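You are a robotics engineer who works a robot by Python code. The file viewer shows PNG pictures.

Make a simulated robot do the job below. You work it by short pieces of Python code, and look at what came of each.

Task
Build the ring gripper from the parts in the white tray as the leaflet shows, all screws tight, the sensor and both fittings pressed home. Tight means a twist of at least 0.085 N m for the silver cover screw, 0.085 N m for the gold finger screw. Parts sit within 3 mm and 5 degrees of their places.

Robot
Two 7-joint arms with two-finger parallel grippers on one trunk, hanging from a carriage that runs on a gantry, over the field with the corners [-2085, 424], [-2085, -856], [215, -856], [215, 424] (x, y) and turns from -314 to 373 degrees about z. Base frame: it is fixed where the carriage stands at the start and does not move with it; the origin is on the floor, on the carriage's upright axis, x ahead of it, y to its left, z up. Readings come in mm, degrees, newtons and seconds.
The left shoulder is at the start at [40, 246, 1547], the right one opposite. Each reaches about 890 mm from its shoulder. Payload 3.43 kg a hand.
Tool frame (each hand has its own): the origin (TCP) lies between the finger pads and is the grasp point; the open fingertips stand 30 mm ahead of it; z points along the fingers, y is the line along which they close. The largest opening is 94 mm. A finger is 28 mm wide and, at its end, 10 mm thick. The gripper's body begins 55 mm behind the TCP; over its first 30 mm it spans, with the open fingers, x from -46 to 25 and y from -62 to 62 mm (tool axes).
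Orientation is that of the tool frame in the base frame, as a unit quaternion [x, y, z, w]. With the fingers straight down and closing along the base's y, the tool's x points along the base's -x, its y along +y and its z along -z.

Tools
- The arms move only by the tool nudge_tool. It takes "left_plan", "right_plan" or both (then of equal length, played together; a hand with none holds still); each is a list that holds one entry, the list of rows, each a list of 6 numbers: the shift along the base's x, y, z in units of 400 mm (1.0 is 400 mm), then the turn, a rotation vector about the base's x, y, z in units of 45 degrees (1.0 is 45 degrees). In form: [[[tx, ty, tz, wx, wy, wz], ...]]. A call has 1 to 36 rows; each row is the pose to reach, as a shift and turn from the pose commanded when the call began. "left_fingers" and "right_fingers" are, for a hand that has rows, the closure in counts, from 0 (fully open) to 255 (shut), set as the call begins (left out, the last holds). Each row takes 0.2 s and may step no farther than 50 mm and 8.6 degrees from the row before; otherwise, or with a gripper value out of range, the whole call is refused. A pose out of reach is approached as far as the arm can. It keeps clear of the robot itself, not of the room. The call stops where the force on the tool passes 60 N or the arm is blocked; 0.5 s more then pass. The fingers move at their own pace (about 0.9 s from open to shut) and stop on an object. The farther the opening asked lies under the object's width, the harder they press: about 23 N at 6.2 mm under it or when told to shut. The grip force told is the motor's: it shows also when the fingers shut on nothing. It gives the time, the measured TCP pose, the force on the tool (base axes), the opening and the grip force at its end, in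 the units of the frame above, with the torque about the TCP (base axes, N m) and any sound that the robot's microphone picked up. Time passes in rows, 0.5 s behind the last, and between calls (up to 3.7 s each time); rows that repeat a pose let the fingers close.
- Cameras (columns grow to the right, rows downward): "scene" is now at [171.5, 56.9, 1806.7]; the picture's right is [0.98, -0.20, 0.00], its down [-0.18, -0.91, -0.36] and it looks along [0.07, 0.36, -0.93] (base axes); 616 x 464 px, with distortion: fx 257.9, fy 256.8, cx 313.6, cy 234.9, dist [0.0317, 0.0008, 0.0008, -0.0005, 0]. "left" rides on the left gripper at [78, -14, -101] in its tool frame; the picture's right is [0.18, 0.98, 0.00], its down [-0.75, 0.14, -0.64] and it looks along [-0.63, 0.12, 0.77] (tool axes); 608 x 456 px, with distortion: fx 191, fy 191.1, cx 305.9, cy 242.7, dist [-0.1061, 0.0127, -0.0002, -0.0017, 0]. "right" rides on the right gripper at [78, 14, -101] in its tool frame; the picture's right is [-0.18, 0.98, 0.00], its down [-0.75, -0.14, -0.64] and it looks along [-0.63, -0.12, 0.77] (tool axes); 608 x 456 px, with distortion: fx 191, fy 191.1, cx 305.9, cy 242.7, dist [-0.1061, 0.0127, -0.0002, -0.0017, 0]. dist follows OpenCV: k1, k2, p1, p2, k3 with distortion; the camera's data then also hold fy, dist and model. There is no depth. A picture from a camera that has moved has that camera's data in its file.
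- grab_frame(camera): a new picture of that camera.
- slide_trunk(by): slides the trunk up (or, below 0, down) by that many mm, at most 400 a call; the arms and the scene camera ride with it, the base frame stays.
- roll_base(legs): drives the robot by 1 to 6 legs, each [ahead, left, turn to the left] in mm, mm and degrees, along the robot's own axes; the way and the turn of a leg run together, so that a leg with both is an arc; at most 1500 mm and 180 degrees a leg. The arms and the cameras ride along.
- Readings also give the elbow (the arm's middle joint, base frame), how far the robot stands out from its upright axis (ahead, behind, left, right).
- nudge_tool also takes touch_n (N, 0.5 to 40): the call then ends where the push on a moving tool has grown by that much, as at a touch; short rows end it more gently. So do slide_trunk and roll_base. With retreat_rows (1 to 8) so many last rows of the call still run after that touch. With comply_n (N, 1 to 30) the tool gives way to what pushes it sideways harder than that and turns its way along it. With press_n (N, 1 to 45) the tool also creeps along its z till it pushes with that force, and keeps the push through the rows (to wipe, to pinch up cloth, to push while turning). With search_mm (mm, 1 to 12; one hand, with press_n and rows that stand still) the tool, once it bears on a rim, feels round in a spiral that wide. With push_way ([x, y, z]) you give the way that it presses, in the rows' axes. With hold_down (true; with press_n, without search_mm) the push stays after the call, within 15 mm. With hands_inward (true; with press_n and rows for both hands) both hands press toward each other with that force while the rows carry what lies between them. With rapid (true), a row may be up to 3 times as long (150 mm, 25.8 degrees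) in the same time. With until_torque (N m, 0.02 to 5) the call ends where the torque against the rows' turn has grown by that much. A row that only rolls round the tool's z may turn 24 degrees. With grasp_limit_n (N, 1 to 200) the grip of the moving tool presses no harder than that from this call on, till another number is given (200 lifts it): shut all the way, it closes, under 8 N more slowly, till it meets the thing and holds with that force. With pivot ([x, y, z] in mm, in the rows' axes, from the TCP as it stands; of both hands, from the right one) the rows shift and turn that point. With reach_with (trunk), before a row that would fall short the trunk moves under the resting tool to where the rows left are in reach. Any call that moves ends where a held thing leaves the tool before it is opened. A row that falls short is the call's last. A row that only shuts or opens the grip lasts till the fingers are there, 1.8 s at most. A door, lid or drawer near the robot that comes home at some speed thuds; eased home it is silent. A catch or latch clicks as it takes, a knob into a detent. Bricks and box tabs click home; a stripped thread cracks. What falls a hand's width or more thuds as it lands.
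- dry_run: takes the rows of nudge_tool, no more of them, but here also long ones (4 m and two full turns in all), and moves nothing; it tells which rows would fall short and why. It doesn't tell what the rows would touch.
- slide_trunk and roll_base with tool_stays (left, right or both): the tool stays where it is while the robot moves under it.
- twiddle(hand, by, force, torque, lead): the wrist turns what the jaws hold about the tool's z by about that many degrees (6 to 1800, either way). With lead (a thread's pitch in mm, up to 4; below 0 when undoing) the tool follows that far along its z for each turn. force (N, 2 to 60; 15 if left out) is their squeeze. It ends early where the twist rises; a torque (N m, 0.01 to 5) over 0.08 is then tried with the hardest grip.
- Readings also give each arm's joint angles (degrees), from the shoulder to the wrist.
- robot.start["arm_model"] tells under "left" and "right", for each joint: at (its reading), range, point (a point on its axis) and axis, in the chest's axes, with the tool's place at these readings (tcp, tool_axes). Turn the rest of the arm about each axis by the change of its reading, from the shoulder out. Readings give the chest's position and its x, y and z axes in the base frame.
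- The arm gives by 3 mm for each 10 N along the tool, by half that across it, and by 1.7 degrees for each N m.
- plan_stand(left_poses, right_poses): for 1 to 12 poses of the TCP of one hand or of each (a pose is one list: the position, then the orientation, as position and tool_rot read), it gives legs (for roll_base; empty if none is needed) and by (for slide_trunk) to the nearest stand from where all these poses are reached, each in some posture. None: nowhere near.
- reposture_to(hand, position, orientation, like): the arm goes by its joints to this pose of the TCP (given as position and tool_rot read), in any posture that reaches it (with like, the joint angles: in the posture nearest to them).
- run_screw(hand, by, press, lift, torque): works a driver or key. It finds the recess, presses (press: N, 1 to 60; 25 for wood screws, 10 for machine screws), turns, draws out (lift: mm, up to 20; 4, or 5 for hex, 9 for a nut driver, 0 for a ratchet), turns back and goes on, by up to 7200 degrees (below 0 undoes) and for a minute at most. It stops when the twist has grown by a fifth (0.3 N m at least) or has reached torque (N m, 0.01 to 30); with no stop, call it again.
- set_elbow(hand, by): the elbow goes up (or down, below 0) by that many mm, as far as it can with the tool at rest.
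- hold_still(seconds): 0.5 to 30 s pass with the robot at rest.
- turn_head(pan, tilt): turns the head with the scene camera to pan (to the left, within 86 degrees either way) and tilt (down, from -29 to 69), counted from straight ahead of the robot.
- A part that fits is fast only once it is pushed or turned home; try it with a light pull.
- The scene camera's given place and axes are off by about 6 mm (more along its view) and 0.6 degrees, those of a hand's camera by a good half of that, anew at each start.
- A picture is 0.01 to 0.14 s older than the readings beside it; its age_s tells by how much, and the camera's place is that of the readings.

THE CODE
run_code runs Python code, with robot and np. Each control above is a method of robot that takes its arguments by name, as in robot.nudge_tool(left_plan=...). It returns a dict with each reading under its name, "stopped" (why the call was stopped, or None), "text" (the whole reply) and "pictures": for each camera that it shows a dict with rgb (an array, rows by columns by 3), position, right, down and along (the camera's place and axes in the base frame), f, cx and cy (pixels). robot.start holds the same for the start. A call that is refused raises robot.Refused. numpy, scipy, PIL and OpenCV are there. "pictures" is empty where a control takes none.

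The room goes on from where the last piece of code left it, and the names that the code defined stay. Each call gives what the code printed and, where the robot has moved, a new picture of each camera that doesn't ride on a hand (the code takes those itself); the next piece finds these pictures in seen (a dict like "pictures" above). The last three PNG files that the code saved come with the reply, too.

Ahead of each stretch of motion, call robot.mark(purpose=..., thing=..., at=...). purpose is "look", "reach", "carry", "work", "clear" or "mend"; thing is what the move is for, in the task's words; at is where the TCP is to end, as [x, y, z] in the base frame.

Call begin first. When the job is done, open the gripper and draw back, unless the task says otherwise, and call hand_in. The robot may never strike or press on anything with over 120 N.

Request:
begin()

```text
The code runs in /workdir/runs/start0.
t: 0.0
left_position: [297.2, 446.0, 1142.6]
left_tool_rot: [-0.001, 1.0, -0.001, 0.0]
left_wrist_force: [-0.4, -0.6, 0.3]
left_torque: [-0.03, 0.02, -0.01]
left_grip_width: 94.1
left_finger_force: 0.1
left_joint angles: [-0.9, 85.4, -23.5, 119.3, -70.5, -15.8, 117.5]
left_elbow: [67.1, 583.6, 1507.3]
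right_position: [314.4, 63.0, 1201.9]
right_tool_rot: [0.0, 1.0, 0.0, 0.0]
right_wrist_force: [-0.6, -0.1, -0.3]
right_torque: [0.0, 0.01, 0.02]
right_grip_width: 94.1
right_finger_force: 0.1
right_joint angles: [116.9, -14.4, -127.6, 110.8, -40.5, 10.6, -149.1]
right_elbow: [337.8, -138.1, 1675.7]
trunk travel left (down, up): [-700.0, 81.0]
robot x, y, heading: [2.1, -1.9, -0.1]
stands out: [412.0, 94.0, 655.0, 316.0]
chest position: [0.4, 1.1, 1545.3]
chest axes: [[1.0, 0.0, 0.0], [0.0, 1.0, 0.0], [0.0, 0.0, 1.0]]
head pan, tilt: [78.6, 68.8]
at 0 s; pictures: scene
```

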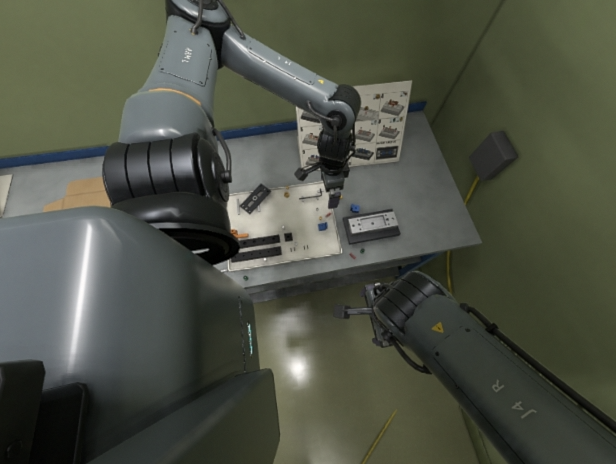

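```python
import numpy as np, cv2
from PIL import Image
print(robot.start.keys())
for k,v in robot.start.items():
    if k not in('pictures',): print(k, str(v)[:1500])
P={}
for c in ['scene','left','right']:
    r=robot.grab_frame(camera=c)
    p=r['pictures'][c]; P[c]=p
    print(c,{k:v for k,v in p.items() if k!='rgb'})
    Image.fromarray(p['rgb']).resize((p['rgb'].shape[1]*2,p['rgb'].shape[0]*2),Image.LANCZOS).save(c+'.png')
```

```text
dict_keys(['stopped', 'text', 't', 'left_position', 'left_tool_rot', 'left_wrist_force', 'left_torque', 'left_grip_width', 'left_finger_force', 'left_joint angles', 'left_elbow', 'right_position', 'right_tool_rot', 'right_wrist_force', 'right_torque', 'right_grip_width', 'right_finger_force', 'right_joint angles', 'right_elbow', 'trunk travel left (down, up)', 'robot x, y, heading', 'stands out', 'chest position', 'chest axes', 'head pan, tilt', 'pictures', 'arm_model'])
stopped None
text t: 0.0
left_position: [297.2, 446.0, 1142.6]
left_tool_rot: [-0.001, 1.0, -0.001, 0.0]
left_wrist_force: [-0.4, -0.6, 0.3]
left_torque: [-0.03, 0.02, -0.01]
left_grip_width: 94.1
left_finger_force: 0.1
left_joint angles: [-0.9, 85.4, -23.5, 119.3, -70.5, -15.8, 117.5]
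left_elbow: [67.1, 583.6, 1507.3]
right_position: [314.4, 63.0, 1201.9]
right_tool_rot: [0.0, 1.0, 0.0, 0.0]
right_wrist_force: [-0.6, -0.1, -0.3]
right_torque: [0.0, 0.01, 0.02]
right_grip_width: 94.1
right_finger_force: 0.1
right_joint angles: [116.9, -14.4, -127.6, 110.8, -40.5, 10.6, -149.1]
right_elbow: [337.8, -138.1, 1675.7]
trunk travel left (down, up): [-700.0, 81.0]
robot x, y, heading: [2.1, -1.9, -0.1]
stands out: [412.0, 94.0, 655.0, 316.0]
chest position: [0.4, 1.1, 1545.3]
chest axes: [[1.0, 0.0, 0.0], [0.0, 1.0, 0.0], [0.0, 0.0, 1.0]]
head pan, tilt: [78.6, 68.8]
t 0.0
left_position [297.2, 446.0, 1142.6]
left_tool_rot [-0.001, 1.0, -0.001, 0.0]
left_wrist_force [-0.4, -0.6, 0.3]
left_torque [-0.03, 0.02, -0.01]
left_grip_width 94.1
left_finger_force 0.1
left_joint angles [-0.9, 85.4, -23.5, 119.3, -70.5, -15.8, 117.5]
left_elbow [67.1, 583.6, 1507.3]
right_position [314.4, 63.0, 1201.9]
right_tool_rot [0.0, 1.0, 0.0, 0.0]
right_wrist_force [-0.6, -0.1, -0.3]
right_torque [0.0, 0.01, 0.02]
right_grip_width 94.1
right_finger_force 0.1
right_joint angles [116.9, -14.4, -127.6, 110.8, -40.5, 10.6, -149.1]
right_elbow [337.8, -138.1, 1675.7]
trunk travel left (down, up) [-700.0, 81.0]
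robot x, y, heading [2.1, -1.9, -0.1]
stands out [412.0, 94.0, 655.0, 316.0]
chest position [0.4, 1.1, 1545.3]
chest axes [[1.0, 0.0, 0.0], [0.0, 1.0, 0.0], [0.0, 0.0, 1.0]]
head pan, tilt [78.6, 68.8]
arm_model {'left': {'at': [-0.94, 85.38, -23.53, 119.32, -70.54, -15.81, 117.51], 'range': [[-66.0, 170.0], [-23.0, 147.0], [-147.0, 147.0], [2.0, 144.0], [-84.0, 84.0], [-115.0, 115.0], [-172.0, 172.0]], 'point': [[40.0, 173.2, 0.0], [40.0, 246.2, 0.0], [39.9, 347.5, -8.2], [68.0, 582.9, -40.2], [306.7, 463.5, -139.4], [296.9, 444.6, -214.6], [296.9, 444.6, -269.6]], 'axis': [[0.0, -1.0, 0.0], [0.9999, 0.0, -0.0164], [0.0013, -0.9967, 0.0806], [-0.4142, -0.0739, -0.9072], [-0.4445, -0.8533, 0.2724], [-0.8869, 0.462, 0.0], [0.0, 0.0001, 1.0]], 'slides': [False, False, False, False, False, False, False], 'tcp': [296.9, 444.6, -404.6], 'tool_axes': [[-1.0, 0.0001, 0.0], [0.0001, 1.0, -0.0001], [0.0, -0.0001, -1.0]]}, 'right': {'at': [116.87, -14.4, -127.58, 110.84, -40.53, 10.59, -149.1], 'range': [[-66.0, 170.0], [-23.0, 147.0], [-147.0, 147.0], [2.0, 144.0], [-84.0, 84.0], [-115.0, 115.0], [-172.0, 172.0]], 'point': [[40.0, -173.2, 0.0], [40.0, -246.2, 0.0], [127.8, -220.9, 44.5], [335.9, -137.9, 128.5], [301.6, 55.9, -77.3], [314.0, 63.2, -154.1], [314.0, 63.2, -209.1]], 'axis': [[0.0, -1.0, 0.0], [0.452, 0.0, -0.892], [0.864, 0.2487, 0.4378], [-0.4934, 0.5908, 0.6384], [0.843, 0.5054, 0.1839], [-0.5141, 0.8577, -0.0005], [0.0004, -0.0004, -1.0]], 'slides': [False, False, False, False, False, False, False], 'tcp': [314.1, 63.2, -344.1], 'tool_axes': [[-1.0, -0.0007, -0.0004], [-0.0007, 1.0, -0.0004], [0.0004, -0.0004, -1.0]]}}
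scene {'position': array([ 171.5,   56.9, 1806.7]), 'right': array([ 0.9802, -0.1978,  0.    ]), 'down': array([-0.1844, -0.9136, -0.3623]), 'along': array([ 0.0717,  0.3551, -0.9321]), 'f': 257.9, 'cx': 313.6, 'cy': 234.9, 'fy': 256.8, 'dist': array([ 0.0317,  0.0008,  0.0008, -0.0005,  0.    ]), 'model': 'radial', 'age_s': 0.04}
left {'position': array([ 219.6,  431.4, 1242.7]), 'right': array([-0.1851,  0.9827,  0.0011]), 'down': array([0.7542, 0.1413, 0.6413]), 'along': array([ 0.63  ,  0.1196, -0.7673]), 'f': 191.0, 'cx': 305.9, 'cy': 242.7, 'fy': 191.1, 'dist': array([-0.1061,  0.0127, -0.0002, -0.0017,  0.    ]), 'model': 'radial', 'age_s': 0.016}
right {'position': array([ 237.3,   78.4, 1303.1]), 'right': array([1.841e-01, 9.829e-01, 1.000e-04]), 'down': array([ 0.7541, -0.1413,  0.6413]), 'along': array([ 0.6304, -0.118 , -0.7672]), 'f': 191.0, 'cx': 305.9, 'cy': 242.7, 'fy': 191.1, 'dist': array([-0.1061,  0.0127, -0.0002, -0.0017,  0.    ]), 'model': 'radial', 'age_s': 0.031}
at 0 s; pictures: scene.png, left.png, right.png
```

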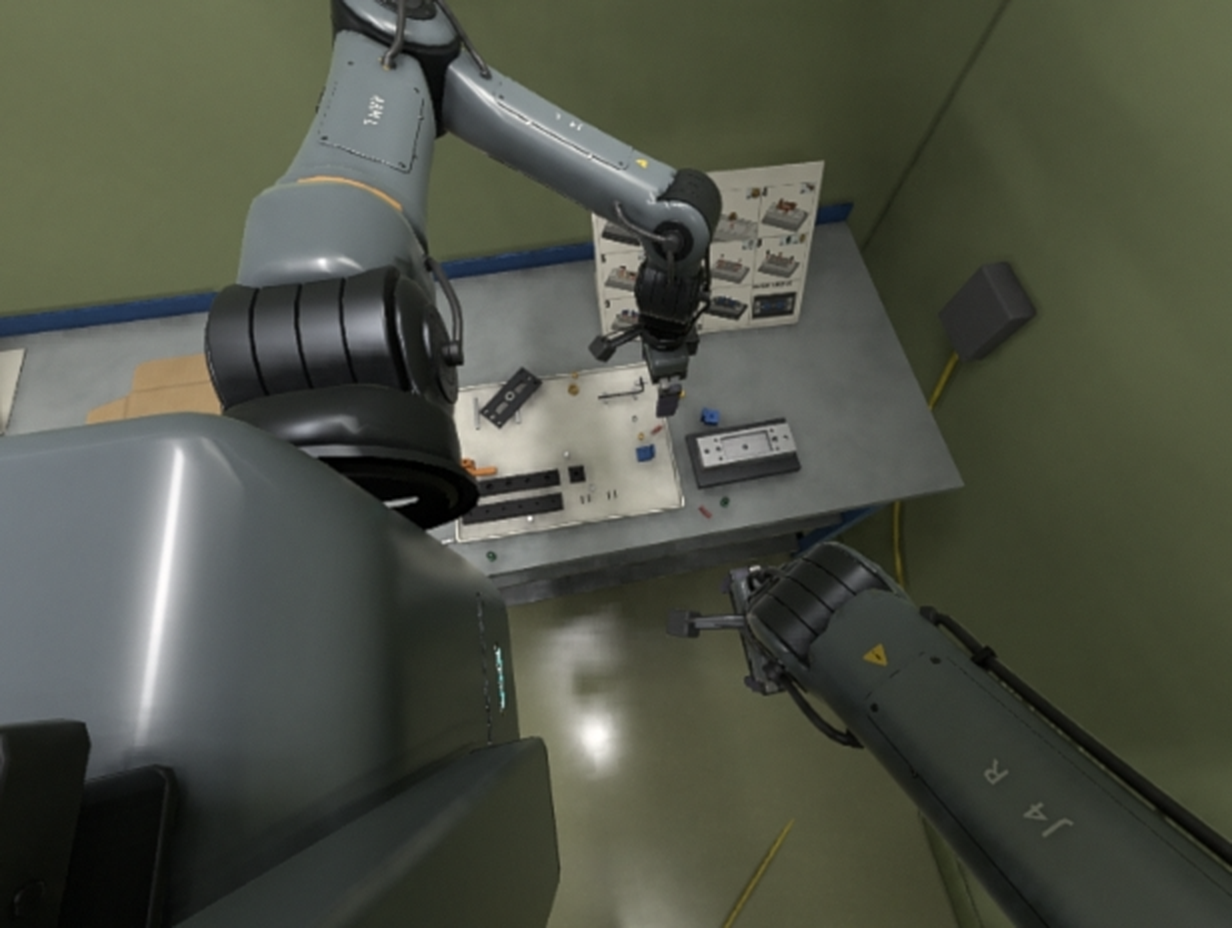

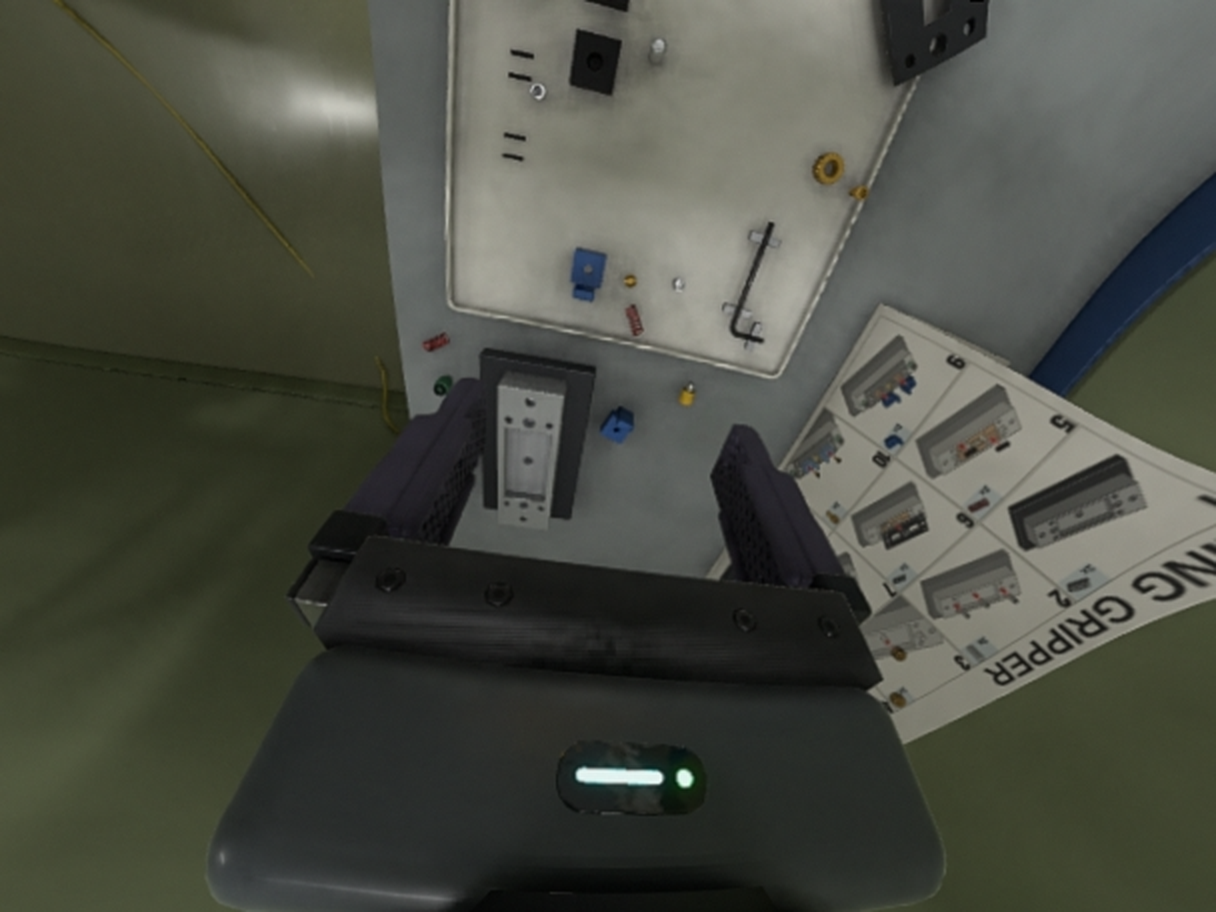

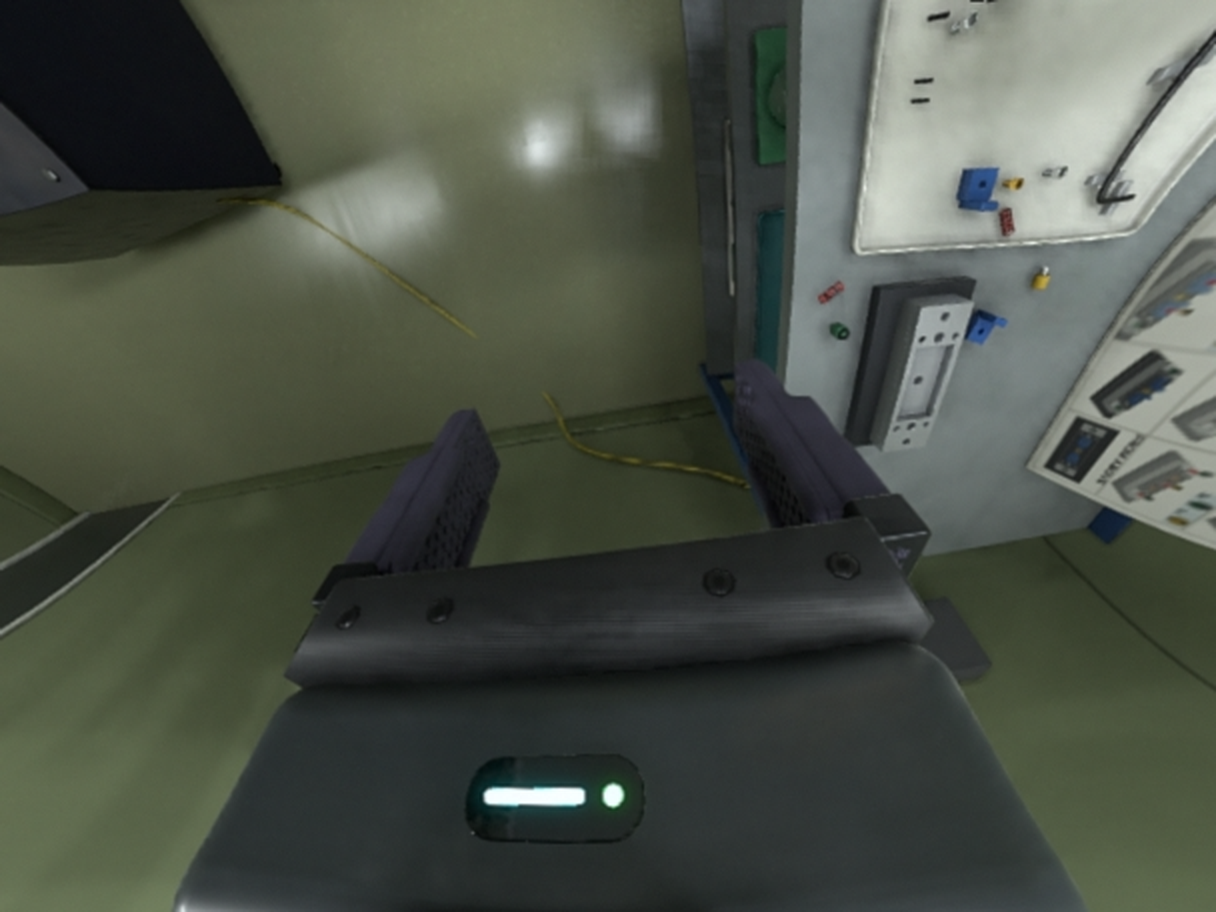

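```python
from scipy.spatial.transform import Rotation as Rot
import pickle, os
def Kmat(p): return np.array([[p['f'],0,p['cx']],[0,p.get('fy',p['f']),p['cy']],[0,0,1.]])
def Rcam(p):
    R=np.stack([p['right'],p['down'],p['along']],1).astype(float)
    u,s,vt=np.linalg.svd(R); return u@vt
def ray(p,uv):
    uv=np.array(uv,float).reshape(-1,1,2)
    n=cv2.undistortPointsIter(uv,Kmat(p),np.array(p['dist'],float),None,None,(cv2.TERM_CRITERIA_COUNT|cv2.TERM_CRITERIA_EPS,100,1e-9)).reshape(-1,2)
    d=np.c_[n,np.ones(len(n))]@Rcam(p).T
    d/=np.linalg.norm(d,axis=1,keepdims=True)
    return d[0] if len(d)==1 else d
def proj(p,X):
    X=np.array(X,float); sh=X.shape
    c=(X.reshape(-1,3)-p['position'])@Rcam(p)
    x=c[:,0]/c[:,2]; y=c[:,1]/c[:,2]; k1,k2,p1,p2,k3=p['dist']
    r2=x*x+y*y; f=1+k1*r2+k2*r2*r2+k3*r2**3
    xd=x*f+2*p1*x*y+p2*(r2+2*x*x); yd=y*f+p1*(r2+2*y*y)+2*p2*x*y
    uv=np.c_[p['f']*xd+p['cx'],p['fy']*yd+p['cy']]
    uv[c[:,2]<=0]=-1e4
    return uv.reshape(sh[:-1]+(2,))
def onz(p,uv,z):
    d=np.atleast_2d(ray(p,uv)); t=(z-p['position'][2])/d[:,2]
    X=p['position']+d*t[:,None]
    return X[0] if len(X)==1 else X
def tri(obs):
    A=np.zeros((3,3)); b=np.zeros(3)
    for p,uv in obs:
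        d=ray(p,uv); M=np.eye(3)-np.outer(d,d); A+=M; b+=M@p['position']
    X=np.linalg.solve(A,b)
    return X,[np.round(proj(p,X)-np.array(uv),1) for p,uv in obs]
def crop(p,x0,y0,x1,y1,s=6,name='crop.png',gamma=1.0):
    im=p['rgb'][y0:y1,x0:x1]
    if gamma!=1: im=(255*(im/255.)**gamma).astype(np.uint8)
    im=cv2.resize(im,None,fx=s,fy=s,interpolation=cv2.INTER_CUBIC)
    if name: Image.fromarray(im).save(name)
    return im
def plane(p,o,ex,ey,w,h,s=4,name=None,gamma=1.0):
    # o: top-left corner; ex: right; ey: down
    u,v=np.meshgrid((np.arange(int(w*s))+.5)/s,(np.arange(int(h*s))+.5)/s)
    X=np.array(o,float)+u[...,None]*np.array(ex,float)+v[...,None]*np.array(ey,float)
    uv=proj(p,X).astype(np.float32)
    im=cv2.remap(p['rgb'],uv[...,0],uv[...,1],cv2.INTER_CUBIC)
    if gamma!=1: im=(255*(im/255.)**gamma).astype(np.uint8)
    if name: Image.fromarray(im).save(name)
    return im
def top(p,x0,x1,y0,y1,z,s=4,name=None,step=10,gamma=1.0,grid=True):
    im=plane(p,[x0,y1,z],[1,0,0],[0,-1,0],x1-x0,y1-y0,s,None,gamma).copy()
    for x in np.arange(np.ceil(x0/step)*step,x1,step):
        c=int((x-x0)*s); cv2.line(im,(c,0),(c,8),(255,255,0),1); cv2.putText(im,str(int(x)),(c-10,20),0,0.35,(255,255,0),1)
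        for y in np.arange(np.ceil(y0/step)*step,y1,step):
            if grid: cv2.circle(im,(c,int((y1-y)*s)),1,(0,255,255),-1)
    for y in np.arange(np.ceil(y0/step)*step,y1,step):
        c=int((y1-y)*s); cv2.line(im,(0,c),(8,c),(255,255,0),1); cv2.putText(im,str(int(y)),(10,c+4),0,0.35,(255,255,0),1)
    if name: Image.fromarray(im).save(name)
    return im
np.set_printoptions(precision=2,suppress=True,linewidth=160)
S,L,R_=P['scene'],P['left'],P['right']
P0=dict(P)
def h(u,v): return ((u+.5)/2-.5,(v+.5)/2-.5)
print('housing ctr',tri([(S,h(745,447)),(L,h(528,461)),(R_,h(918,380))]))
print('tray corner',tri([(S,h(684,507)),(L,h(450,306)),(R_,h(857,251))]))
print('blue',tri([(S,h(645,452)),(L,h(588,269)),(R_,h(982,185))]))
print('green',tri([(S,h(725,502)),(L,h(444,385)),(R_,h(840,331))]))
print('leaflet br',tri([(S,h(799,323)),(R_,h(1028,467))]))
print('leaflet bl',tri([(S,h(603,345)),(L,h(882,305))]))
print('leaflet tr',tri([(S,h(823,161)),(L,h(905,742))]))
crop(S,200,60,490,300,4,'c1.png')
```

```text
housing ctr (array([461.65, 391.05, 925.49]), [array([0. , 1.1]), array([ 0.9, -0.5]), array([1.3, 1. ])])
tray corner (array([326.5 , 309.14, 896.38]), [array([-0.4,  0.8]), array([ 0.4, -1.2]), array([1.1, 2.3])])
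blue (array([277.31, 425.41, 903.78]), [array([-0.5,  1.5]), array([ 1.5, -0.5]), array([1.7, 2.5])])
green (array([402.89, 301.01, 900.81]), [array([-0. ,  1.1]), array([ 0.7, -0.6]), array([1.6, 1. ])])
leaflet br (array([667.17, 670.5 , 885.3 ]), [array([-0.7, -0.2]), array([-0.7,  0.8])])
leaflet bl (array([257.41, 762.41, 792.32]), [array([ 0.4, -0. ]), array([ 0.6, -0.8])])
leaflet tr (array([ 687.91,  881.29, 1115.2 ]), [array([-5.6, -5.2]), array([-11.8,  -0.8])])
at 0 s; pictures: c1.png
```

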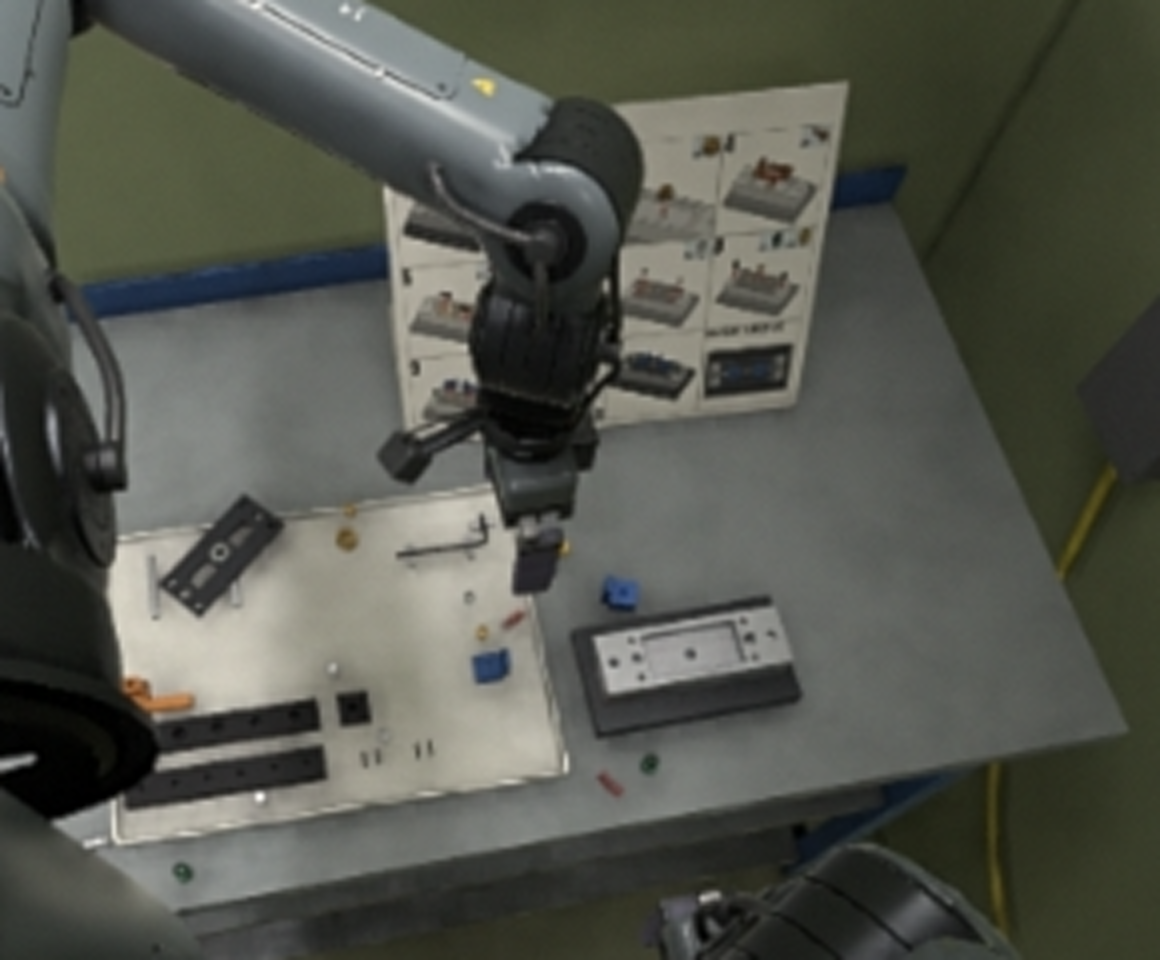

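```python
top(S,-200,800,200,900,892,1.4,'t1.png',50)
top(L,-100,600,250,700,892,2,'t2.png',50)
crop(L,340,140,608,380,5,'c1.png')
```

```text
at 0 s; pictures: t1.png, t2.png, c1.png
```

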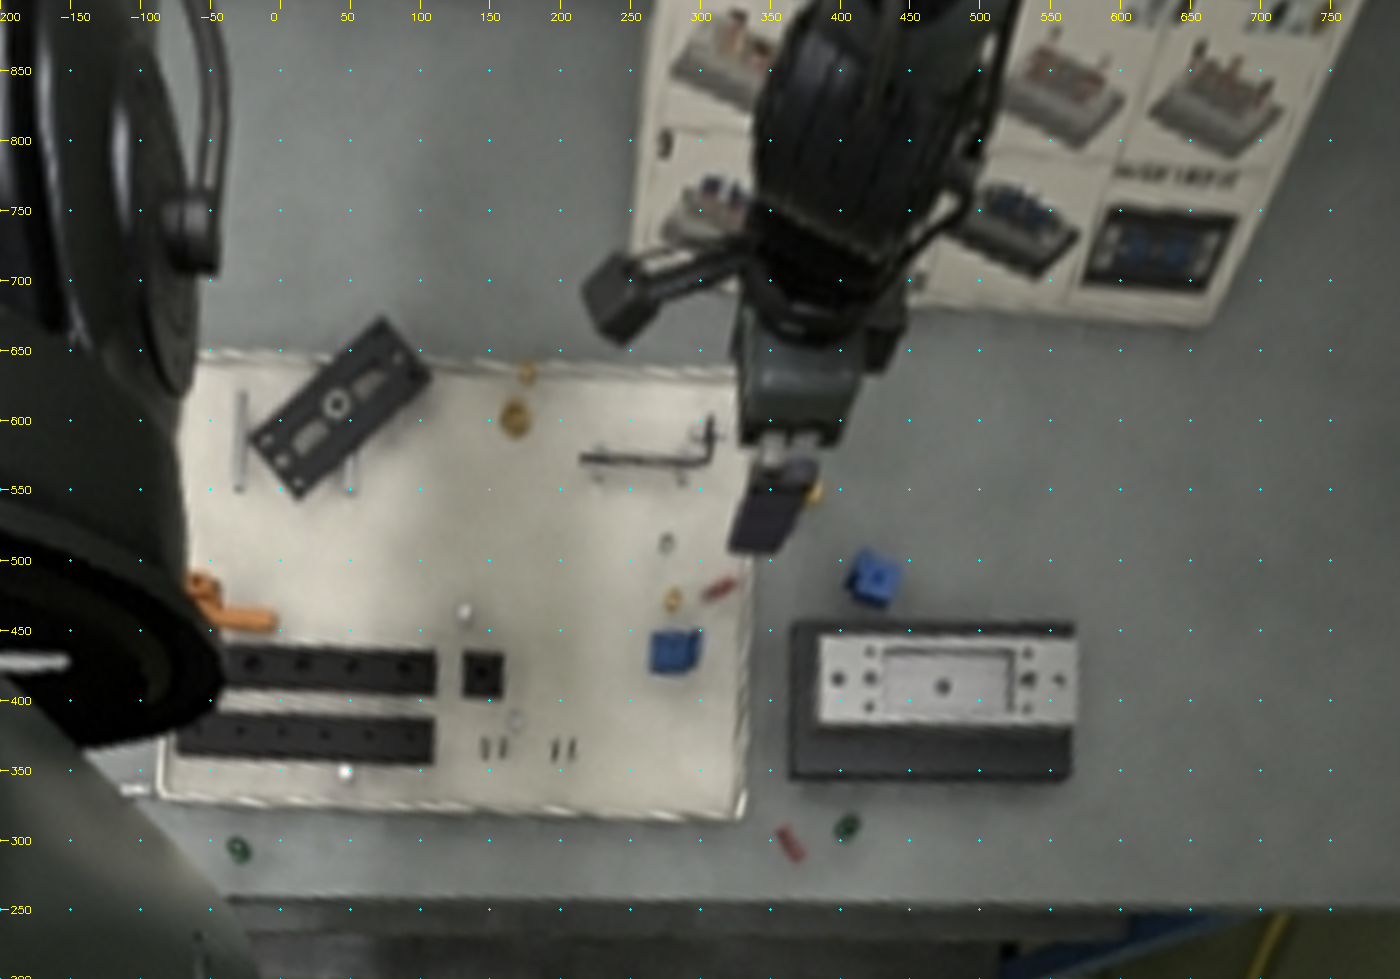

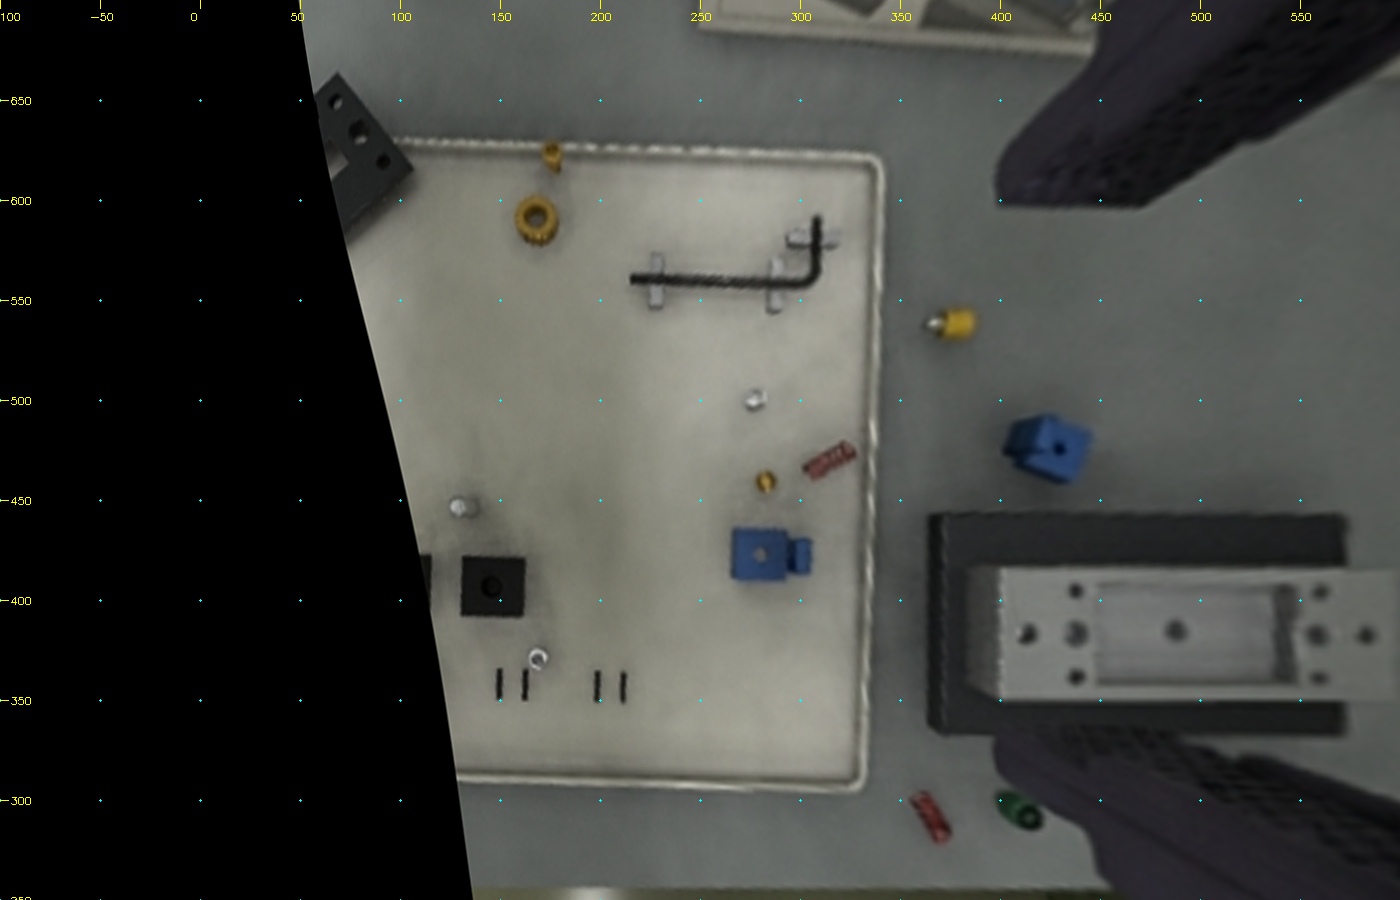

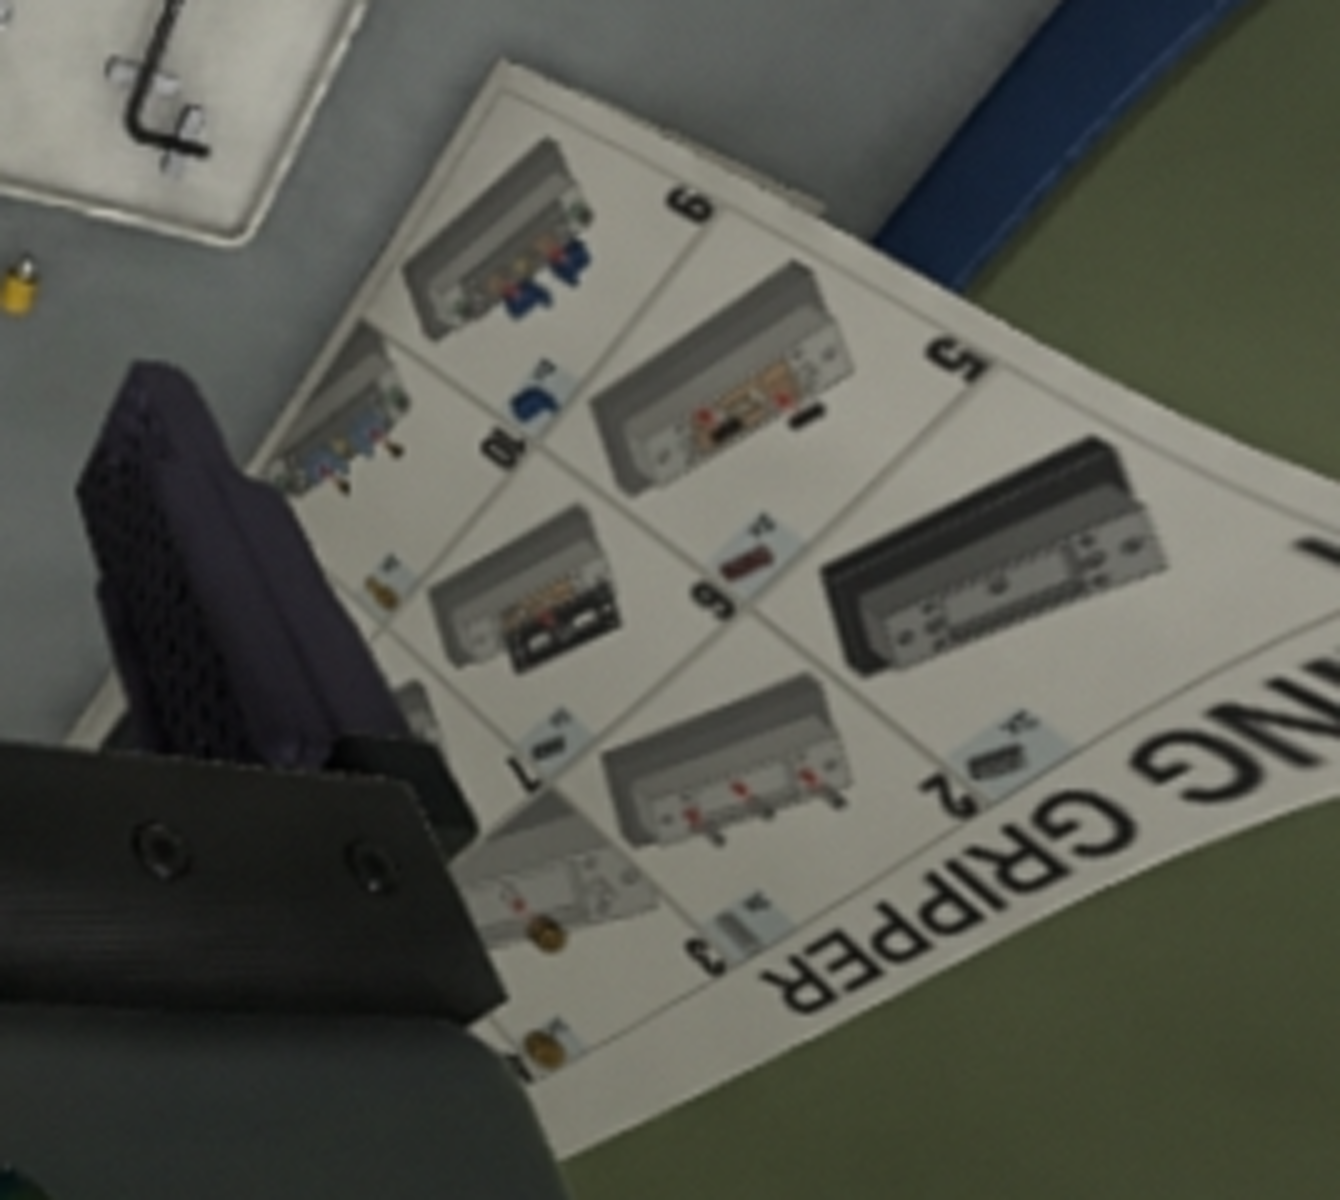

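```python
def show(r,keys=None):
    print(r['text'])
robot.mark(purpose='look',thing='white tray and leaflet',at=[137,364,1202])
r=robot.roll_base(legs=[[196,-118,90]])
show(r)
r=robot.turn_head(pan=0,tilt=66)
show(r)
def grab(c,n=1):
    ims=[]
    for i in range(n):
        r=robot.grab_frame(camera=c); p=r['pictures'][c]; ims.append(p['rgb'].astype(float))
    p=dict(p); p['rgb']=np.clip(np.mean(ims,0)+.5,0,255).astype(np.uint8)
    p['read']={k:v for k,v in r.items() if k not in('pictures','text')}
    return p
def big(p,name,s=2):
    Image.fromarray(p['rgb']).resize((p['rgb'].shape[1]*s,p['rgb'].shape[0]*s),Image.LANCZOS).save(name)
S1=grab('scene');L1=grab('left');R1=grab('right')
print(S1['read'])
big(S1,'scene.png');big(L1,'left.png');big(R1,'right.png')
```

```text
t: 4.2
left_position: [-235.6, 354.4, 1141.5]
left_tool_rot: [-0.7, 0.714, 0.0, 0.0]
left_wrist_force: [0.6, 0.1, 0.6]
left_torque: [0.04, 0.0, -0.01]
left_grip_width: 94.1
left_finger_force: 0.1
left_joint angles: [-1.0, 85.4, -23.5, 119.3, -70.5, -15.8, 117.5]
left_elbow: [-379.8, 131.7, 1507.5]
right_position: [146.2, 365.2, 1202.7]
right_tool_rot: [-0.7, 0.714, 0.0, 0.0]
right_wrist_force: [-0.2, 0.2, -0.6]
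right_torque: [0.02, 0.0, 0.02]
right_grip_width: 94.1
right_finger_force: 0.1
right_joint angles: [116.9, -14.4, -127.6, 110.8, -40.5, 10.6, -149.1]
right_elbow: [344.9, 381.4, 1675.3]
trunk travel left (down, up): [-700.0, 81.0]
robot x, y, heading: [201.8, 46.4, 88.9]
stands out: [412.0, 94.0, 655.0, 316.0]
chest position: [203.6, 49.7, 1546.7]
chest axes: [[0.0208, 0.9998, -0.0001], [-0.9998, 0.0208, 0.0], [0.0, 0.0001, 1.0]]
head pan, tilt: [78.6, 68.8]
cut short: leg 1
t: 6.1
left_position: [-235.6, 354.4, 1141.5]
left_tool_rot: [-0.7, 0.714, 0.0, 0.0]
left_wrist_force: [-0.4, 0.8, 0.5]
left_torque: [-0.01, -0.02, 0.0]
left_grip_width: 94.1
left_finger_force: 0.1
left_joint angles: [-0.9, 85.4, -23.5, 119.3, -70.5, -15.8, 117.5]
left_elbow: [-379.8, 131.7, 1507.5]
right_position: [146.2, 365.4, 1202.8]
right_tool_rot: [-0.7, 0.714, 0.0, 0.0]
right_wrist_force: [-0.5, -0.8, -0.5]
right_torque: [0.03, 0.03, 0.0]
right_grip_width: 94.1
right_finger_force: 0.1
right_joint angles: [116.9, -14.4, -127.6, 110.8, -40.5, 10.6, -149.1]
right_elbow: [344.9, 381.4, 1675.3]
trunk travel left (down, up): [-700.0, 81.0]
robot x, y, heading: [201.8, 46.5, 88.9]
stands out: [412.0, 94.0, 655.0, 316.0]
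chest position: [203.6, 49.8, 1546.7]
chest axes: [[0.0206, 0.9998, 0.0], [-0.9998, 0.0206, 0.0], [0.0, 0.0, 1.0]]
head pan, tilt: [0.1, 66.0]
{'stopped': None, 'taken': ''}
at 6 s; pictures: scene, scene.png, left.png, right.png
```

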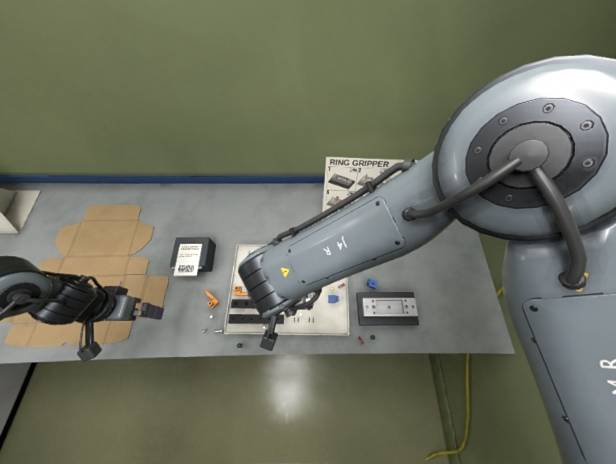

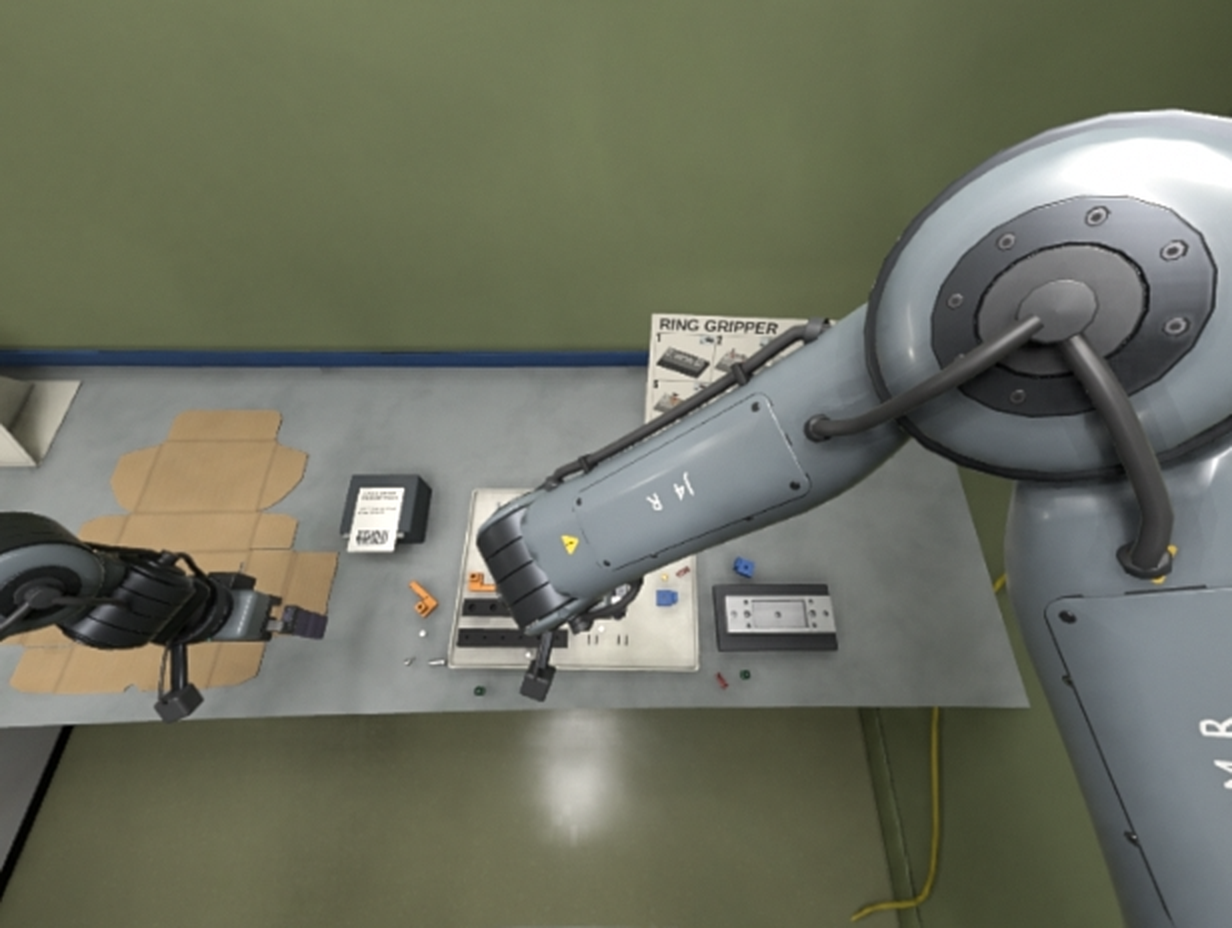

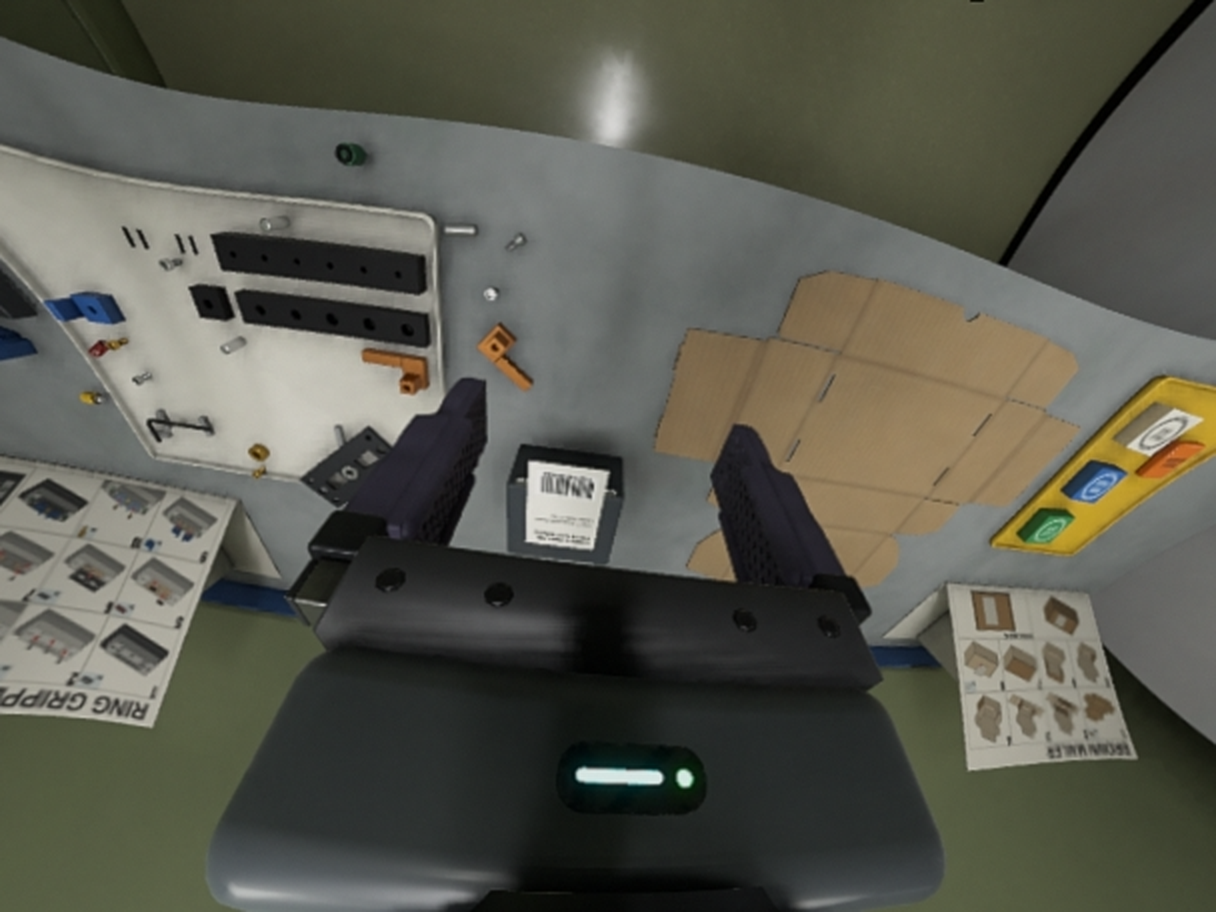

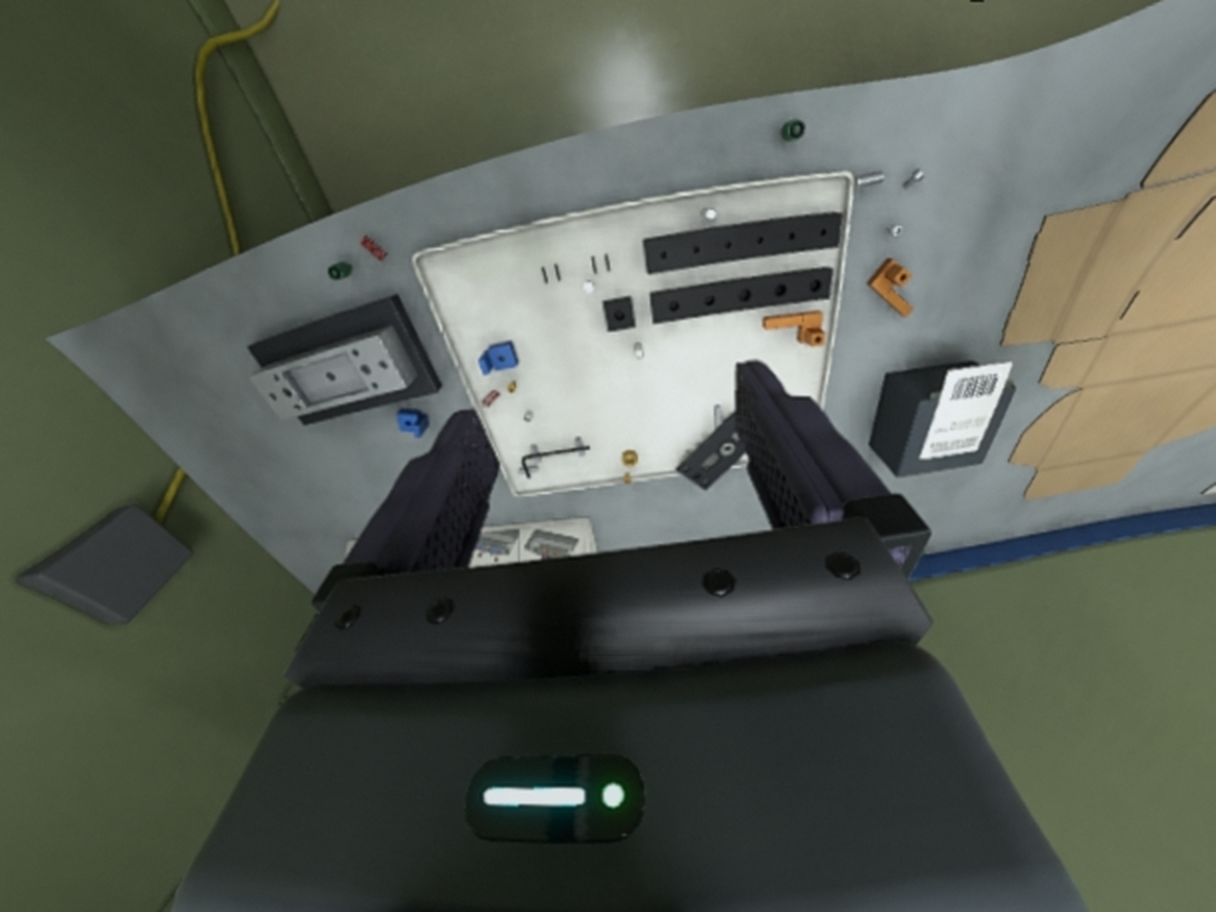

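```python
L1=grab('left',6);R1=grab('right',6)
top(L1,-220,200,250,700,892,3,'t1.png',50)
top(R1,-200,600,250,700,892,2,'t2.png',50)
crop(L1,90,60,290,220,7,'c1.png')
```

```text
at 6 s; pictures: t1.png, t2.png, c1.png
```

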